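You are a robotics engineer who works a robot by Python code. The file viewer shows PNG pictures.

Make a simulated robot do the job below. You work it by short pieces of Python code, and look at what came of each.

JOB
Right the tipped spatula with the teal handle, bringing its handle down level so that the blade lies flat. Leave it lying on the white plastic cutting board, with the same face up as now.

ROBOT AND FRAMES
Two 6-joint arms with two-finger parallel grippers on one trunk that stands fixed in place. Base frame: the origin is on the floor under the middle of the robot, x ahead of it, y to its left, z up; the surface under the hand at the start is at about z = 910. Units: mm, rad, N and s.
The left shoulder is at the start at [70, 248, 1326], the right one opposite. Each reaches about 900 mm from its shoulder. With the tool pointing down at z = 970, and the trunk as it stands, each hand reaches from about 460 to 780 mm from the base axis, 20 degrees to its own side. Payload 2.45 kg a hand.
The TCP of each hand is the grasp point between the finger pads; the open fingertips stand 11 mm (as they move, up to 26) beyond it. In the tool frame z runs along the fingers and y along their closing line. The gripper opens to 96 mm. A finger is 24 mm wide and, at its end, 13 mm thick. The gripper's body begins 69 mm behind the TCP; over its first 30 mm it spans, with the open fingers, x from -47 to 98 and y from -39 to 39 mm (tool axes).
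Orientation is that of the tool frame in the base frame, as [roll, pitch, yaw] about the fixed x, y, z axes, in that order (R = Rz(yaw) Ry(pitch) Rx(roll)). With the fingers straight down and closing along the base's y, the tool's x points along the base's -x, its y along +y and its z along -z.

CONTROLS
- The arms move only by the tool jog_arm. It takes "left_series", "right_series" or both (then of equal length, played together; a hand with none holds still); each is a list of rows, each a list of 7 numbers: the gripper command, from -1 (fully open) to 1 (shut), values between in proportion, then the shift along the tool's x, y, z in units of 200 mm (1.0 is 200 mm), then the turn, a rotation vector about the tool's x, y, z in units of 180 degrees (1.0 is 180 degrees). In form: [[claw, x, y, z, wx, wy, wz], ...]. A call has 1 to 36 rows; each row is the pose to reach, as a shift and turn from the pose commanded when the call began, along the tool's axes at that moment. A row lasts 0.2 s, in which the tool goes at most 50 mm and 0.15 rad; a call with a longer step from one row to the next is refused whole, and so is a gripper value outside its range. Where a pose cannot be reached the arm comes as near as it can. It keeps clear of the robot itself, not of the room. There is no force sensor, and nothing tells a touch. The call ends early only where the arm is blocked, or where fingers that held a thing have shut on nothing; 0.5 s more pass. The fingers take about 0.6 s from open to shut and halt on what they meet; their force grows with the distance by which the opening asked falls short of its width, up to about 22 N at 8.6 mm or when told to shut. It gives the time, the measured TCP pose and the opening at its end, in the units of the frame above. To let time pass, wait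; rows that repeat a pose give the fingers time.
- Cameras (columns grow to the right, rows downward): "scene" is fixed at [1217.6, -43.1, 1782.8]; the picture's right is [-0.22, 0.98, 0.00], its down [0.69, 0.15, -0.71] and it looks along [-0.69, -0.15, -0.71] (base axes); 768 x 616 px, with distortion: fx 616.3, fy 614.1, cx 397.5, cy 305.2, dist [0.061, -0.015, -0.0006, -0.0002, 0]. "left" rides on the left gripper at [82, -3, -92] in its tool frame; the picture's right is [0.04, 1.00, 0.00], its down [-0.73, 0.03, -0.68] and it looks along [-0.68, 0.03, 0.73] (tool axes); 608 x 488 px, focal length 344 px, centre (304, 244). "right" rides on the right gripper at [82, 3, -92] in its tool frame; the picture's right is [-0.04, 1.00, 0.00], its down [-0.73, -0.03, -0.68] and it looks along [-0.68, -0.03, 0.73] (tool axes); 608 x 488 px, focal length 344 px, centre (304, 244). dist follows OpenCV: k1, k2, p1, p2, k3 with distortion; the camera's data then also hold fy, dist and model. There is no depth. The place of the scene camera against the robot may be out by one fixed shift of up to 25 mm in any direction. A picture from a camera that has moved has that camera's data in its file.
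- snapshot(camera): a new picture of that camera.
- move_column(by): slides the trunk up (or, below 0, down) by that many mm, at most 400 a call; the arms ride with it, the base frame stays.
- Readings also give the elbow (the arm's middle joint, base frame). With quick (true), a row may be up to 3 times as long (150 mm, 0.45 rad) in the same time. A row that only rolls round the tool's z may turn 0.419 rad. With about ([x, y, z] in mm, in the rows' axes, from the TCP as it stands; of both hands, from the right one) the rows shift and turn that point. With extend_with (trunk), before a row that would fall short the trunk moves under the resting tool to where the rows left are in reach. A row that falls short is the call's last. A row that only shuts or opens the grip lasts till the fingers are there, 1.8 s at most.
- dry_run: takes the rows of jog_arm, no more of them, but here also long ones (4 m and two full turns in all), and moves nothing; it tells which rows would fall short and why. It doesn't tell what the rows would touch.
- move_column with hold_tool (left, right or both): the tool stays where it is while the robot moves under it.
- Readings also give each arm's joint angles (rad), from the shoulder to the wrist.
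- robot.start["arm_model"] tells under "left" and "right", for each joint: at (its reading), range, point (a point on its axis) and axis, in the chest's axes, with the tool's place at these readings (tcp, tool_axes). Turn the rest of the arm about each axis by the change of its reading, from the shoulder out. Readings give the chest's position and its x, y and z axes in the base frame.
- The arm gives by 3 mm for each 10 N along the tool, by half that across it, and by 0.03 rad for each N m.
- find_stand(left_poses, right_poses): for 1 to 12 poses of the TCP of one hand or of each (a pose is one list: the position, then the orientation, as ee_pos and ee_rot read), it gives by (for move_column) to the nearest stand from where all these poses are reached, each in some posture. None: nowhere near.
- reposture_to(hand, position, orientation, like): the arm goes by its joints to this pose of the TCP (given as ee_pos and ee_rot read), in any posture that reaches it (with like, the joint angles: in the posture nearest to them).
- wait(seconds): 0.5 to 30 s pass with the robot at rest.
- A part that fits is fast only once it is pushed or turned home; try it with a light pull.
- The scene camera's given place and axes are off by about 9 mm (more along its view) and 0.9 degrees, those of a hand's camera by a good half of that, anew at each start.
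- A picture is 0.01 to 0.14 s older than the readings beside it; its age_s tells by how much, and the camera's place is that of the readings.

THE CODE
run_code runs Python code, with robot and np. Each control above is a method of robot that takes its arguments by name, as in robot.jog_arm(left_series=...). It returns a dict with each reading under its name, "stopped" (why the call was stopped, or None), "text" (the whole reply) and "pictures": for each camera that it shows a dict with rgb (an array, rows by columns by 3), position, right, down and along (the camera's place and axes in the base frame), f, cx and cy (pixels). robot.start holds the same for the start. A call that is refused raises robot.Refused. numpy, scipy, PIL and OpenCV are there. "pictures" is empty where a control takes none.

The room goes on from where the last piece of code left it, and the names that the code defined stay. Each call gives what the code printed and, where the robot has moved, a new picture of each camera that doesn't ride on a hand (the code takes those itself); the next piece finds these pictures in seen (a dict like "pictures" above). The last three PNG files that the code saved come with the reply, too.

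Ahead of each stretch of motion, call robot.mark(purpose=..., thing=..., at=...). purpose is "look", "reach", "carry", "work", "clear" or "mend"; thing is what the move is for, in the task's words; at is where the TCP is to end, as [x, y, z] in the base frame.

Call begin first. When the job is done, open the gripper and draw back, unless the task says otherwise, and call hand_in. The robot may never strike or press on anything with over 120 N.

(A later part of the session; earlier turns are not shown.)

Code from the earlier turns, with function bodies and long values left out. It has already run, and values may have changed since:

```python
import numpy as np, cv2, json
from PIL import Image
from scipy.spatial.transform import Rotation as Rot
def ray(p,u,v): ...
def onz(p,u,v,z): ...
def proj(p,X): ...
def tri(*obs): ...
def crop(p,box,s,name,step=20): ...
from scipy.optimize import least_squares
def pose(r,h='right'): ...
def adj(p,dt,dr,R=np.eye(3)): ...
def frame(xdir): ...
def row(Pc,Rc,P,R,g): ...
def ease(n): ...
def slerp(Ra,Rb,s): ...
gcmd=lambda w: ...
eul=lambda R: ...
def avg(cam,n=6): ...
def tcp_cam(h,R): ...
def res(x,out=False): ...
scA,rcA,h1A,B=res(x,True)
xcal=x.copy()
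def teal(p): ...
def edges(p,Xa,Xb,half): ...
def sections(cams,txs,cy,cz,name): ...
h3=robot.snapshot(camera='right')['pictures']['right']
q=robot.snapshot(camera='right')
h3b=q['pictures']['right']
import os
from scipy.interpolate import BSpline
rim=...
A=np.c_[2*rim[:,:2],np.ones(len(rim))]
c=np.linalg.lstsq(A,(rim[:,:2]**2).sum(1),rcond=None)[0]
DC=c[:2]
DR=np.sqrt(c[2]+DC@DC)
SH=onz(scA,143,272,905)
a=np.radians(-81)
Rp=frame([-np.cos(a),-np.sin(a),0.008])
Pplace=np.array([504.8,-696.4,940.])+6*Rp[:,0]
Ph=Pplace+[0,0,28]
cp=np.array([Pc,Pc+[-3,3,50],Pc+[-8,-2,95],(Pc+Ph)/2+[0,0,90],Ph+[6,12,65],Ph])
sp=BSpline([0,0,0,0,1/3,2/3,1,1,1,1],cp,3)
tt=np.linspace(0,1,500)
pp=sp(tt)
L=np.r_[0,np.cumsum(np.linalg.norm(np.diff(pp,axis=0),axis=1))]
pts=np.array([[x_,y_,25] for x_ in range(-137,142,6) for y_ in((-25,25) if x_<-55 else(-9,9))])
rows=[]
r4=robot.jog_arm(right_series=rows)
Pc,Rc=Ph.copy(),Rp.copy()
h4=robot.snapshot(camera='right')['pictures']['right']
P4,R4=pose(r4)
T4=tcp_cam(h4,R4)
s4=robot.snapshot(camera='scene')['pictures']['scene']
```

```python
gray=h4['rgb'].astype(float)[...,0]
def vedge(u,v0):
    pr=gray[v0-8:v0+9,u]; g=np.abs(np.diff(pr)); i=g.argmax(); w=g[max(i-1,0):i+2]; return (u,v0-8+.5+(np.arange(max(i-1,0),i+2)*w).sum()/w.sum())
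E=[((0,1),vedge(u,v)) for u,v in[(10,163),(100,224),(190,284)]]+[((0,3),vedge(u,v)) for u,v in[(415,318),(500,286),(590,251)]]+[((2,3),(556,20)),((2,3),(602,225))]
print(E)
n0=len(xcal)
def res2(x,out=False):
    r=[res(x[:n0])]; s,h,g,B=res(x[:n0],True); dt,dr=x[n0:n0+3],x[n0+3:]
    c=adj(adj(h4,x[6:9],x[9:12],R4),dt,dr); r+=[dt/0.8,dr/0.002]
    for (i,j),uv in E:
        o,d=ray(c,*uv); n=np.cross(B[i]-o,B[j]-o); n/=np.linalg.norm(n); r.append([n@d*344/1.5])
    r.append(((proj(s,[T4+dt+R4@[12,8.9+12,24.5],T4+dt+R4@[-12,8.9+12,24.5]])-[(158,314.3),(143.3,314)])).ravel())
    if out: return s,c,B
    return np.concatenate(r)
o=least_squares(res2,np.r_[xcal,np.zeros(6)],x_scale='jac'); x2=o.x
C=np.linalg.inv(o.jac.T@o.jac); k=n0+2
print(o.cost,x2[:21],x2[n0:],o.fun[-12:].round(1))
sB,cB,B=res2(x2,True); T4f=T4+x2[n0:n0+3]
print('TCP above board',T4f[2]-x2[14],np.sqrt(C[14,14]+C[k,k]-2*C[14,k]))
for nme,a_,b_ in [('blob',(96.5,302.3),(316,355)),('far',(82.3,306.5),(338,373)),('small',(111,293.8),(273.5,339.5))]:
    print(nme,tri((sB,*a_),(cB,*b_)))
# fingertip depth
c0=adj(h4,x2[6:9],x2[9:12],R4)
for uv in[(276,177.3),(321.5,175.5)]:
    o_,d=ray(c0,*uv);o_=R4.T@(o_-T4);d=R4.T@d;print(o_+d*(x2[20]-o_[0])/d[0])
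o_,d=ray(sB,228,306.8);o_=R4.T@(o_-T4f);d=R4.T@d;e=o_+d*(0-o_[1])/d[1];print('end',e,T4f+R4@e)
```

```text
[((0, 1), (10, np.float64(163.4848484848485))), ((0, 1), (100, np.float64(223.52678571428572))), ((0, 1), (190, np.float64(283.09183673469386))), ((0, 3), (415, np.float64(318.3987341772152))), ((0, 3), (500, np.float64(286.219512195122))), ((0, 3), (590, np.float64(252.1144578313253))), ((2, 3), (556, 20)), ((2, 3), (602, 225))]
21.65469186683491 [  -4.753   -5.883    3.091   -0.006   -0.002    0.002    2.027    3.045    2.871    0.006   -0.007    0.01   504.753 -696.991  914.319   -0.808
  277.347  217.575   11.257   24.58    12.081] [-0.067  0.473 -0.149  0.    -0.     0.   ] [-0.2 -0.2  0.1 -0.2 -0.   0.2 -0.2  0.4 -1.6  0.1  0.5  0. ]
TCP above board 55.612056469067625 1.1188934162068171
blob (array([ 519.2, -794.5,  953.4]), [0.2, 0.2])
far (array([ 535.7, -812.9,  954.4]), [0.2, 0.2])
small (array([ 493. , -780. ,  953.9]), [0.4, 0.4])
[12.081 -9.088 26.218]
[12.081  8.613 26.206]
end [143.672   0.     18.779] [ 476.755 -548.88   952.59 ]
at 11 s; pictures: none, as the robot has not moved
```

```python
Pd=Pc+np.array([4,-1,-29.4]); Rd=frame([-np.cos(a),-np.sin(a),0.003])
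robot.mark(purpose="carry",thing="spatula with the teal handle",at=[float(v) for v in (T4+Pd-Pc).round()])
rows=[row(Pc,Rc,Pc+(Pd-Pc)*s,slerp(Rc,Rd,s),1) for s in (0.2,0.52,0.8,0.95,1.0)]
r5=robot.jog_arm(right_series=rows); print(r5['text'],r5['stopped']); Pc,Rc=Pd.copy(),Rd.copy()
h5=robot.snapshot(camera='right')['pictures']['right']; P5,R5=pose(r5); T5=tcp_cam(h5,R5)
s5=robot.snapshot(camera='scene')['pictures']['scene']
print(Pc,P5,T5)
crop(h5,(0,0,608,488),2,'a.png',40)
crop(s5,(50,240,260,400),6,'b.png')
```

```text
time_s: 11.9
left_ee_pos: [680.7, 247.2, 1131.9]
left_ee_rot: [-3.141, -0.001, 3.141]
left_opening: 95.8
left_joint angles: [2.131, 0.002, 0.0, 1.19, 0.0, -0.939, -0.002]
left_elbow: [407.1, 247.5, 1497.6]
right_ee_pos: [502.4, -692.2, 943.7]
right_ee_rot: [-3.141, -0.001, 1.73]
right_opening: 17.7
right_joint angles: [1.803, 0.864, 0.0, 0.951, -0.246, -0.785, 0.737]
right_elbow: [316.6, -533.7, 1353.3]
right joints allow a turn about the tool's z of: [2.269, -3.665]
trunk travel left (down, up): [-810.0, 30.0]
chest position: [4.7, -1.2, 1325.3]
chest axes: [[1.0, -0.0001, -0.0035], [0.0001, 1.0, 0.0011], [0.0035, -0.0011, 1.0]] None
[ 507.861 -691.474  938.648] [ 502.4 -692.2  943.7] [ 502.769 -691.356  944.52 ]
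at 12 s; pictures: scene, a.png, b.png
```

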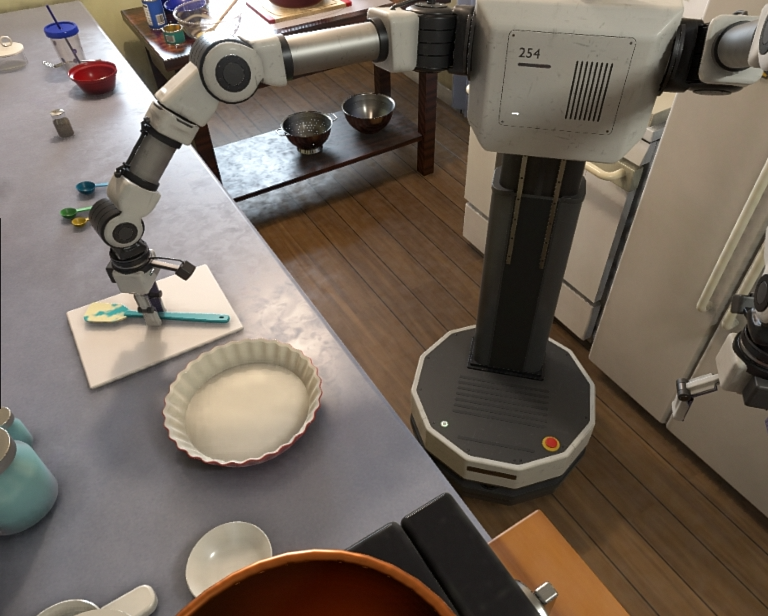

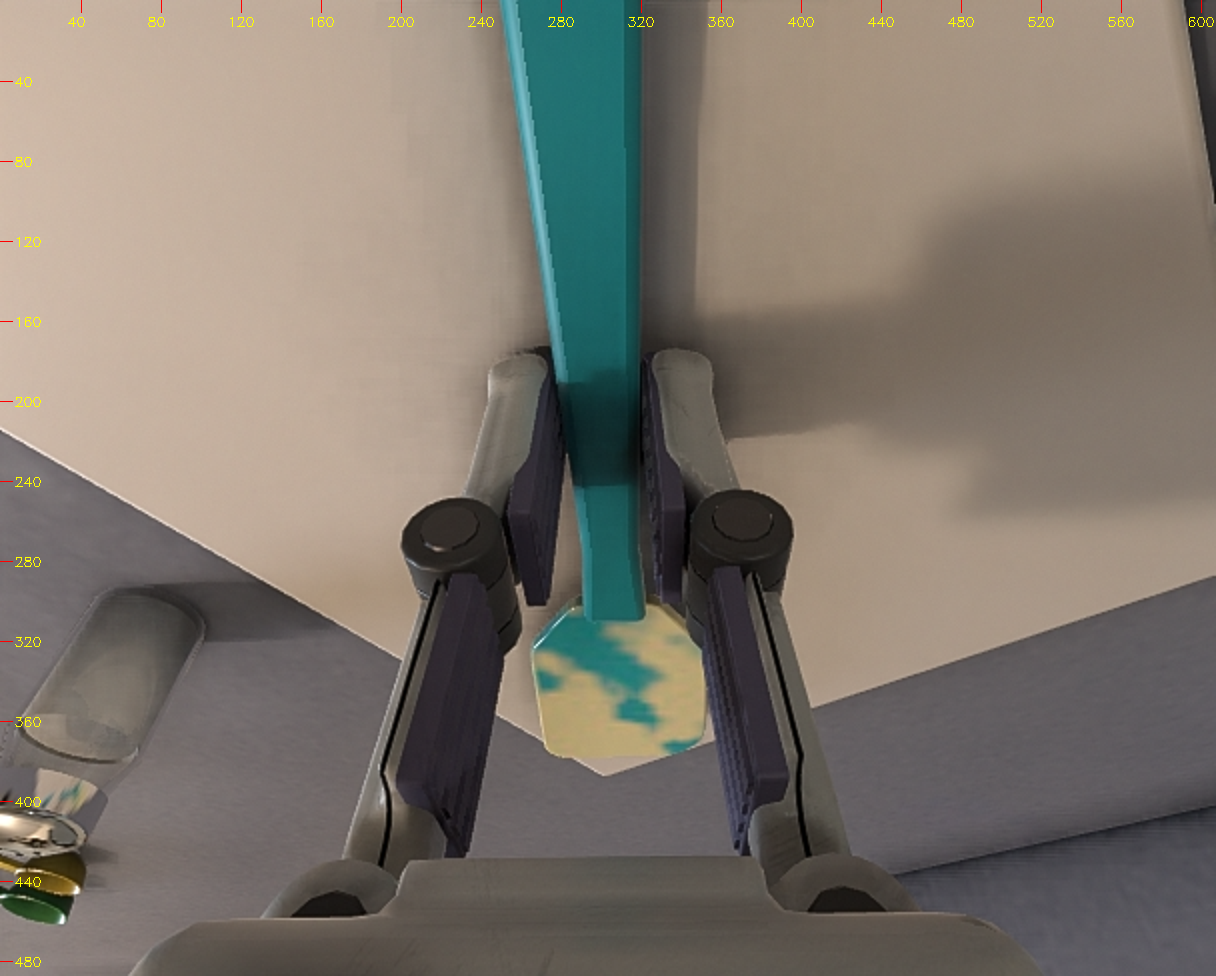

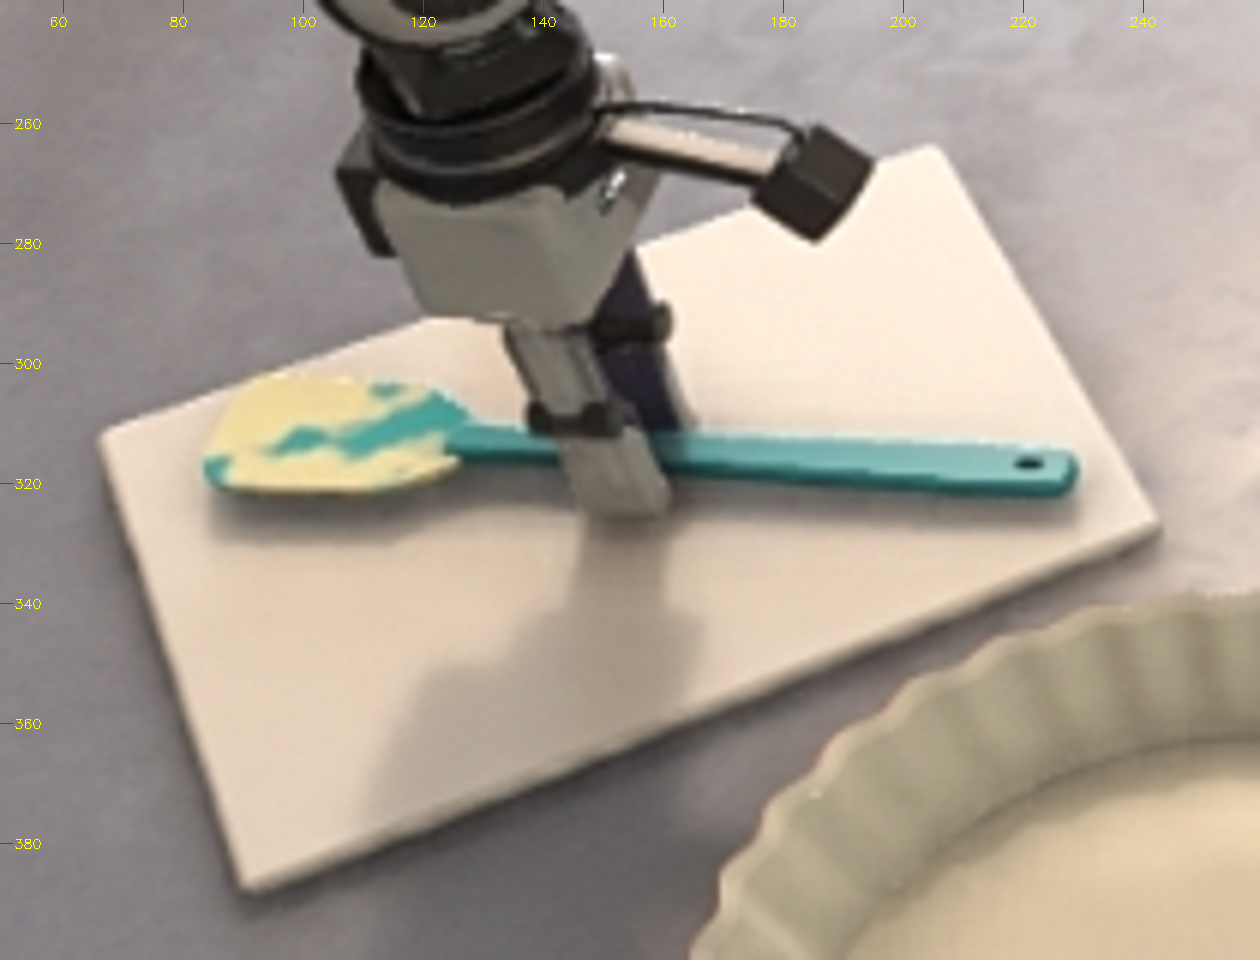

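```python
Pa=Pc+[0,0,3.8]; Pe=Pc+np.array([-35,45,140.])
robot.mark(purpose="clear",thing="spatula with the teal handle",at=[float(v) for v in (Pe+[-4,0,2]).round()])
rows=[row(Pc,Rc,Pa,Rc,1),row(Pc,Rc,Pa,Rc,gcmd(42))]
for s in ease(8):
    P=Pa+(Pe-Pa)*np.array([s**3,s**3,s]); rows.append(row(Pc,Rc,P,Rc,gcmd(42+54*s)))
r6=robot.jog_arm(right_series=rows); print(r6['text'],r6['stopped']); Pc=Pe.copy()
h6=robot.snapshot(camera='right')['pictures']['right']; P6,R6=pose(r6); T6=tcp_cam(h6,R6)
s6=robot.snapshot(camera='scene')['pictures']['scene']
crop(h6,(0,0,608,488),2,'a.png',40)
crop(s6,(50,240,260,400),6,'b.png')
```

```text
time_s: 14.7
left_ee_pos: [680.2, 245.6, 1132.4]
left_ee_rot: [-3.141, -0.002, 3.141]
left_opening: 95.8
left_joint angles: [2.129, 0.002, 0.0, 1.187, 0.0, -0.939, -0.002]
left_elbow: [407.1, 247.5, 1497.6]
right_ee_pos: [470.8, -646.9, 1081.1]
right_ee_rot: [3.14, -0.003, 1.725]
right_opening: 96.1
right_joint angles: [2.487, 1.079, 0.0, 1.426, -0.984, -0.986, 1.264]
right_elbow: [201.1, -579.2, 1447.6]
right joints allow a turn about the tool's z of: [1.745, -4.189]
trunk travel left (down, up): [-810.0, 30.0]
chest position: [5.8, -3.0, 1324.9]
chest axes: [[1.0, 0.0, -0.0043], [0.0, 1.0, 0.0018], [0.0043, -0.0018, 1.0]] None
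at 15 s; pictures: scene, a.png, b.png
```

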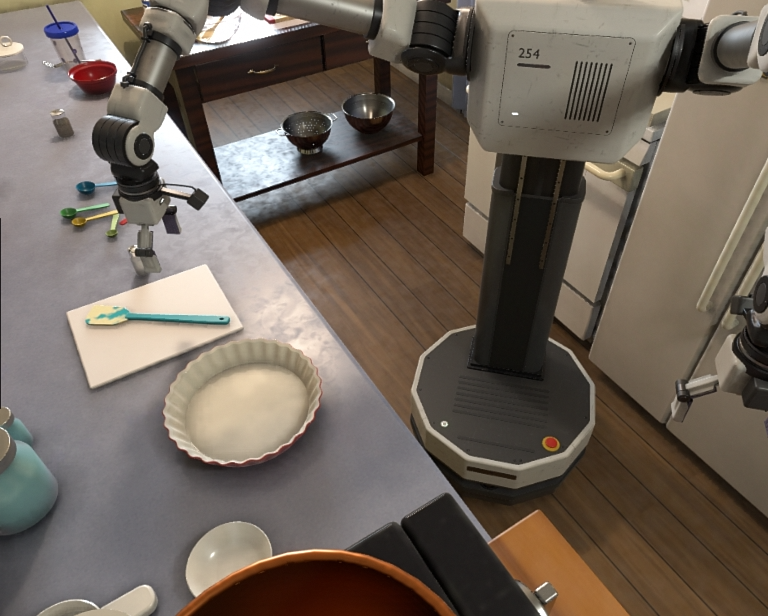

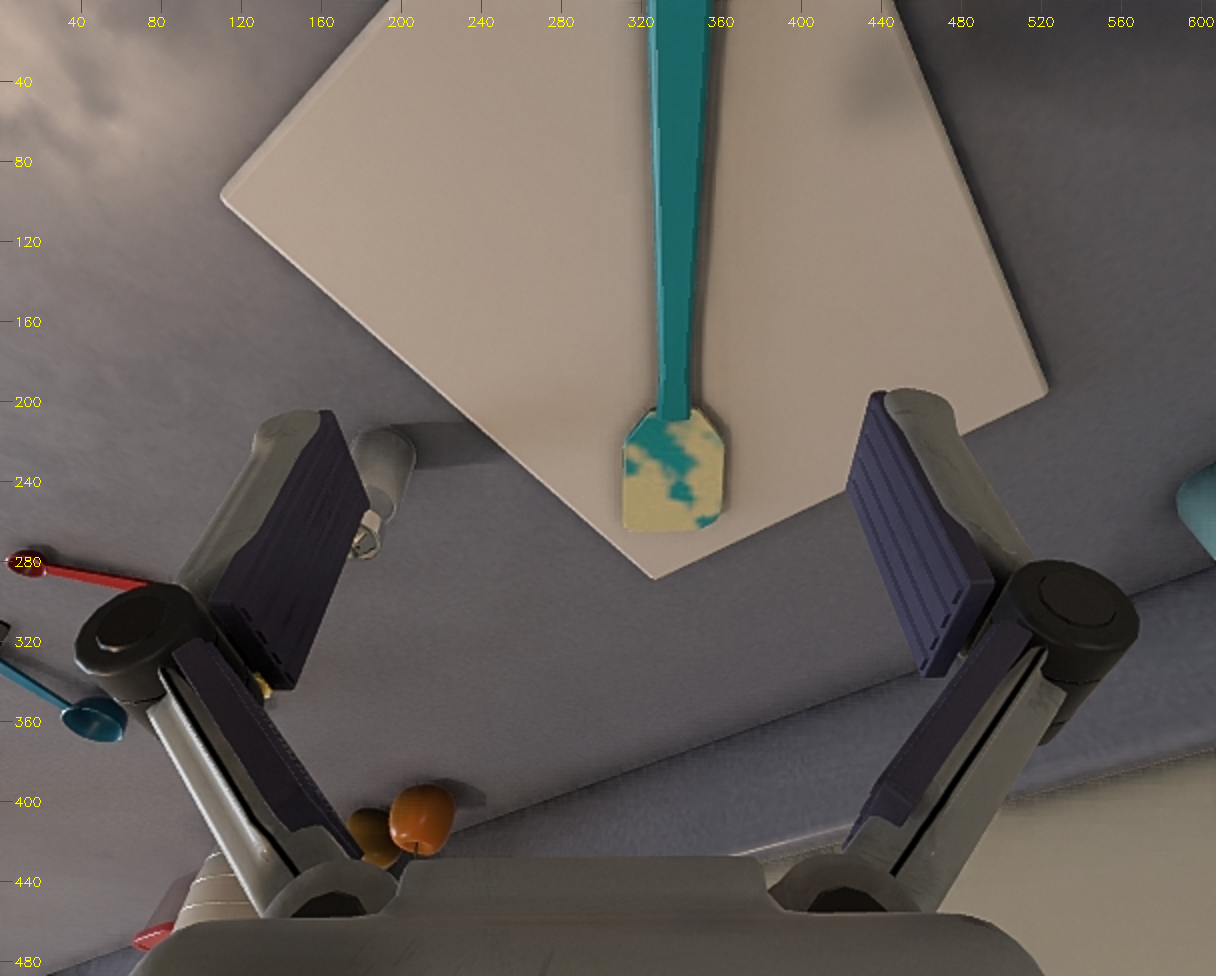

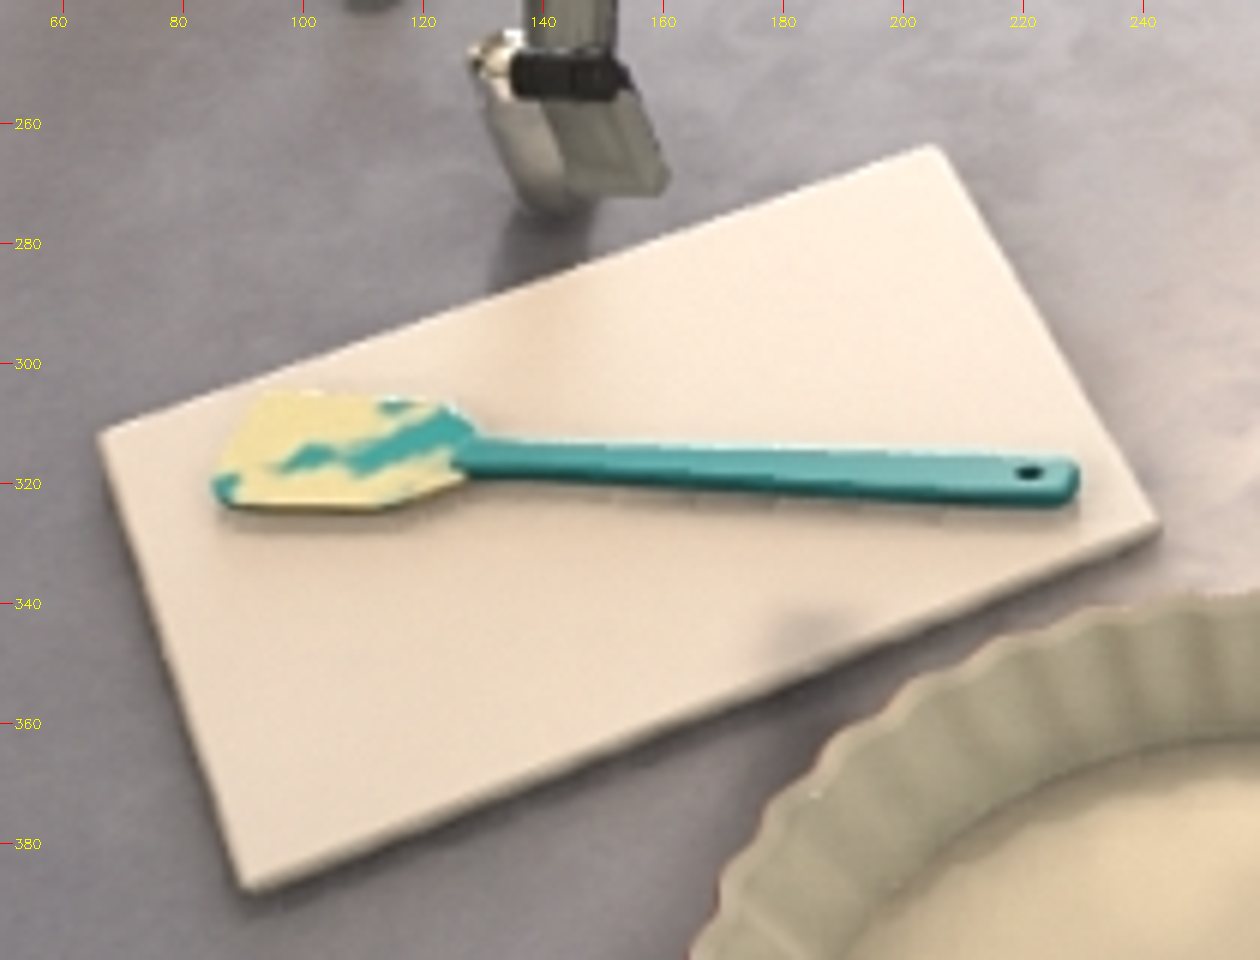

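Request:
hand_in()

```text
Handed in.
```

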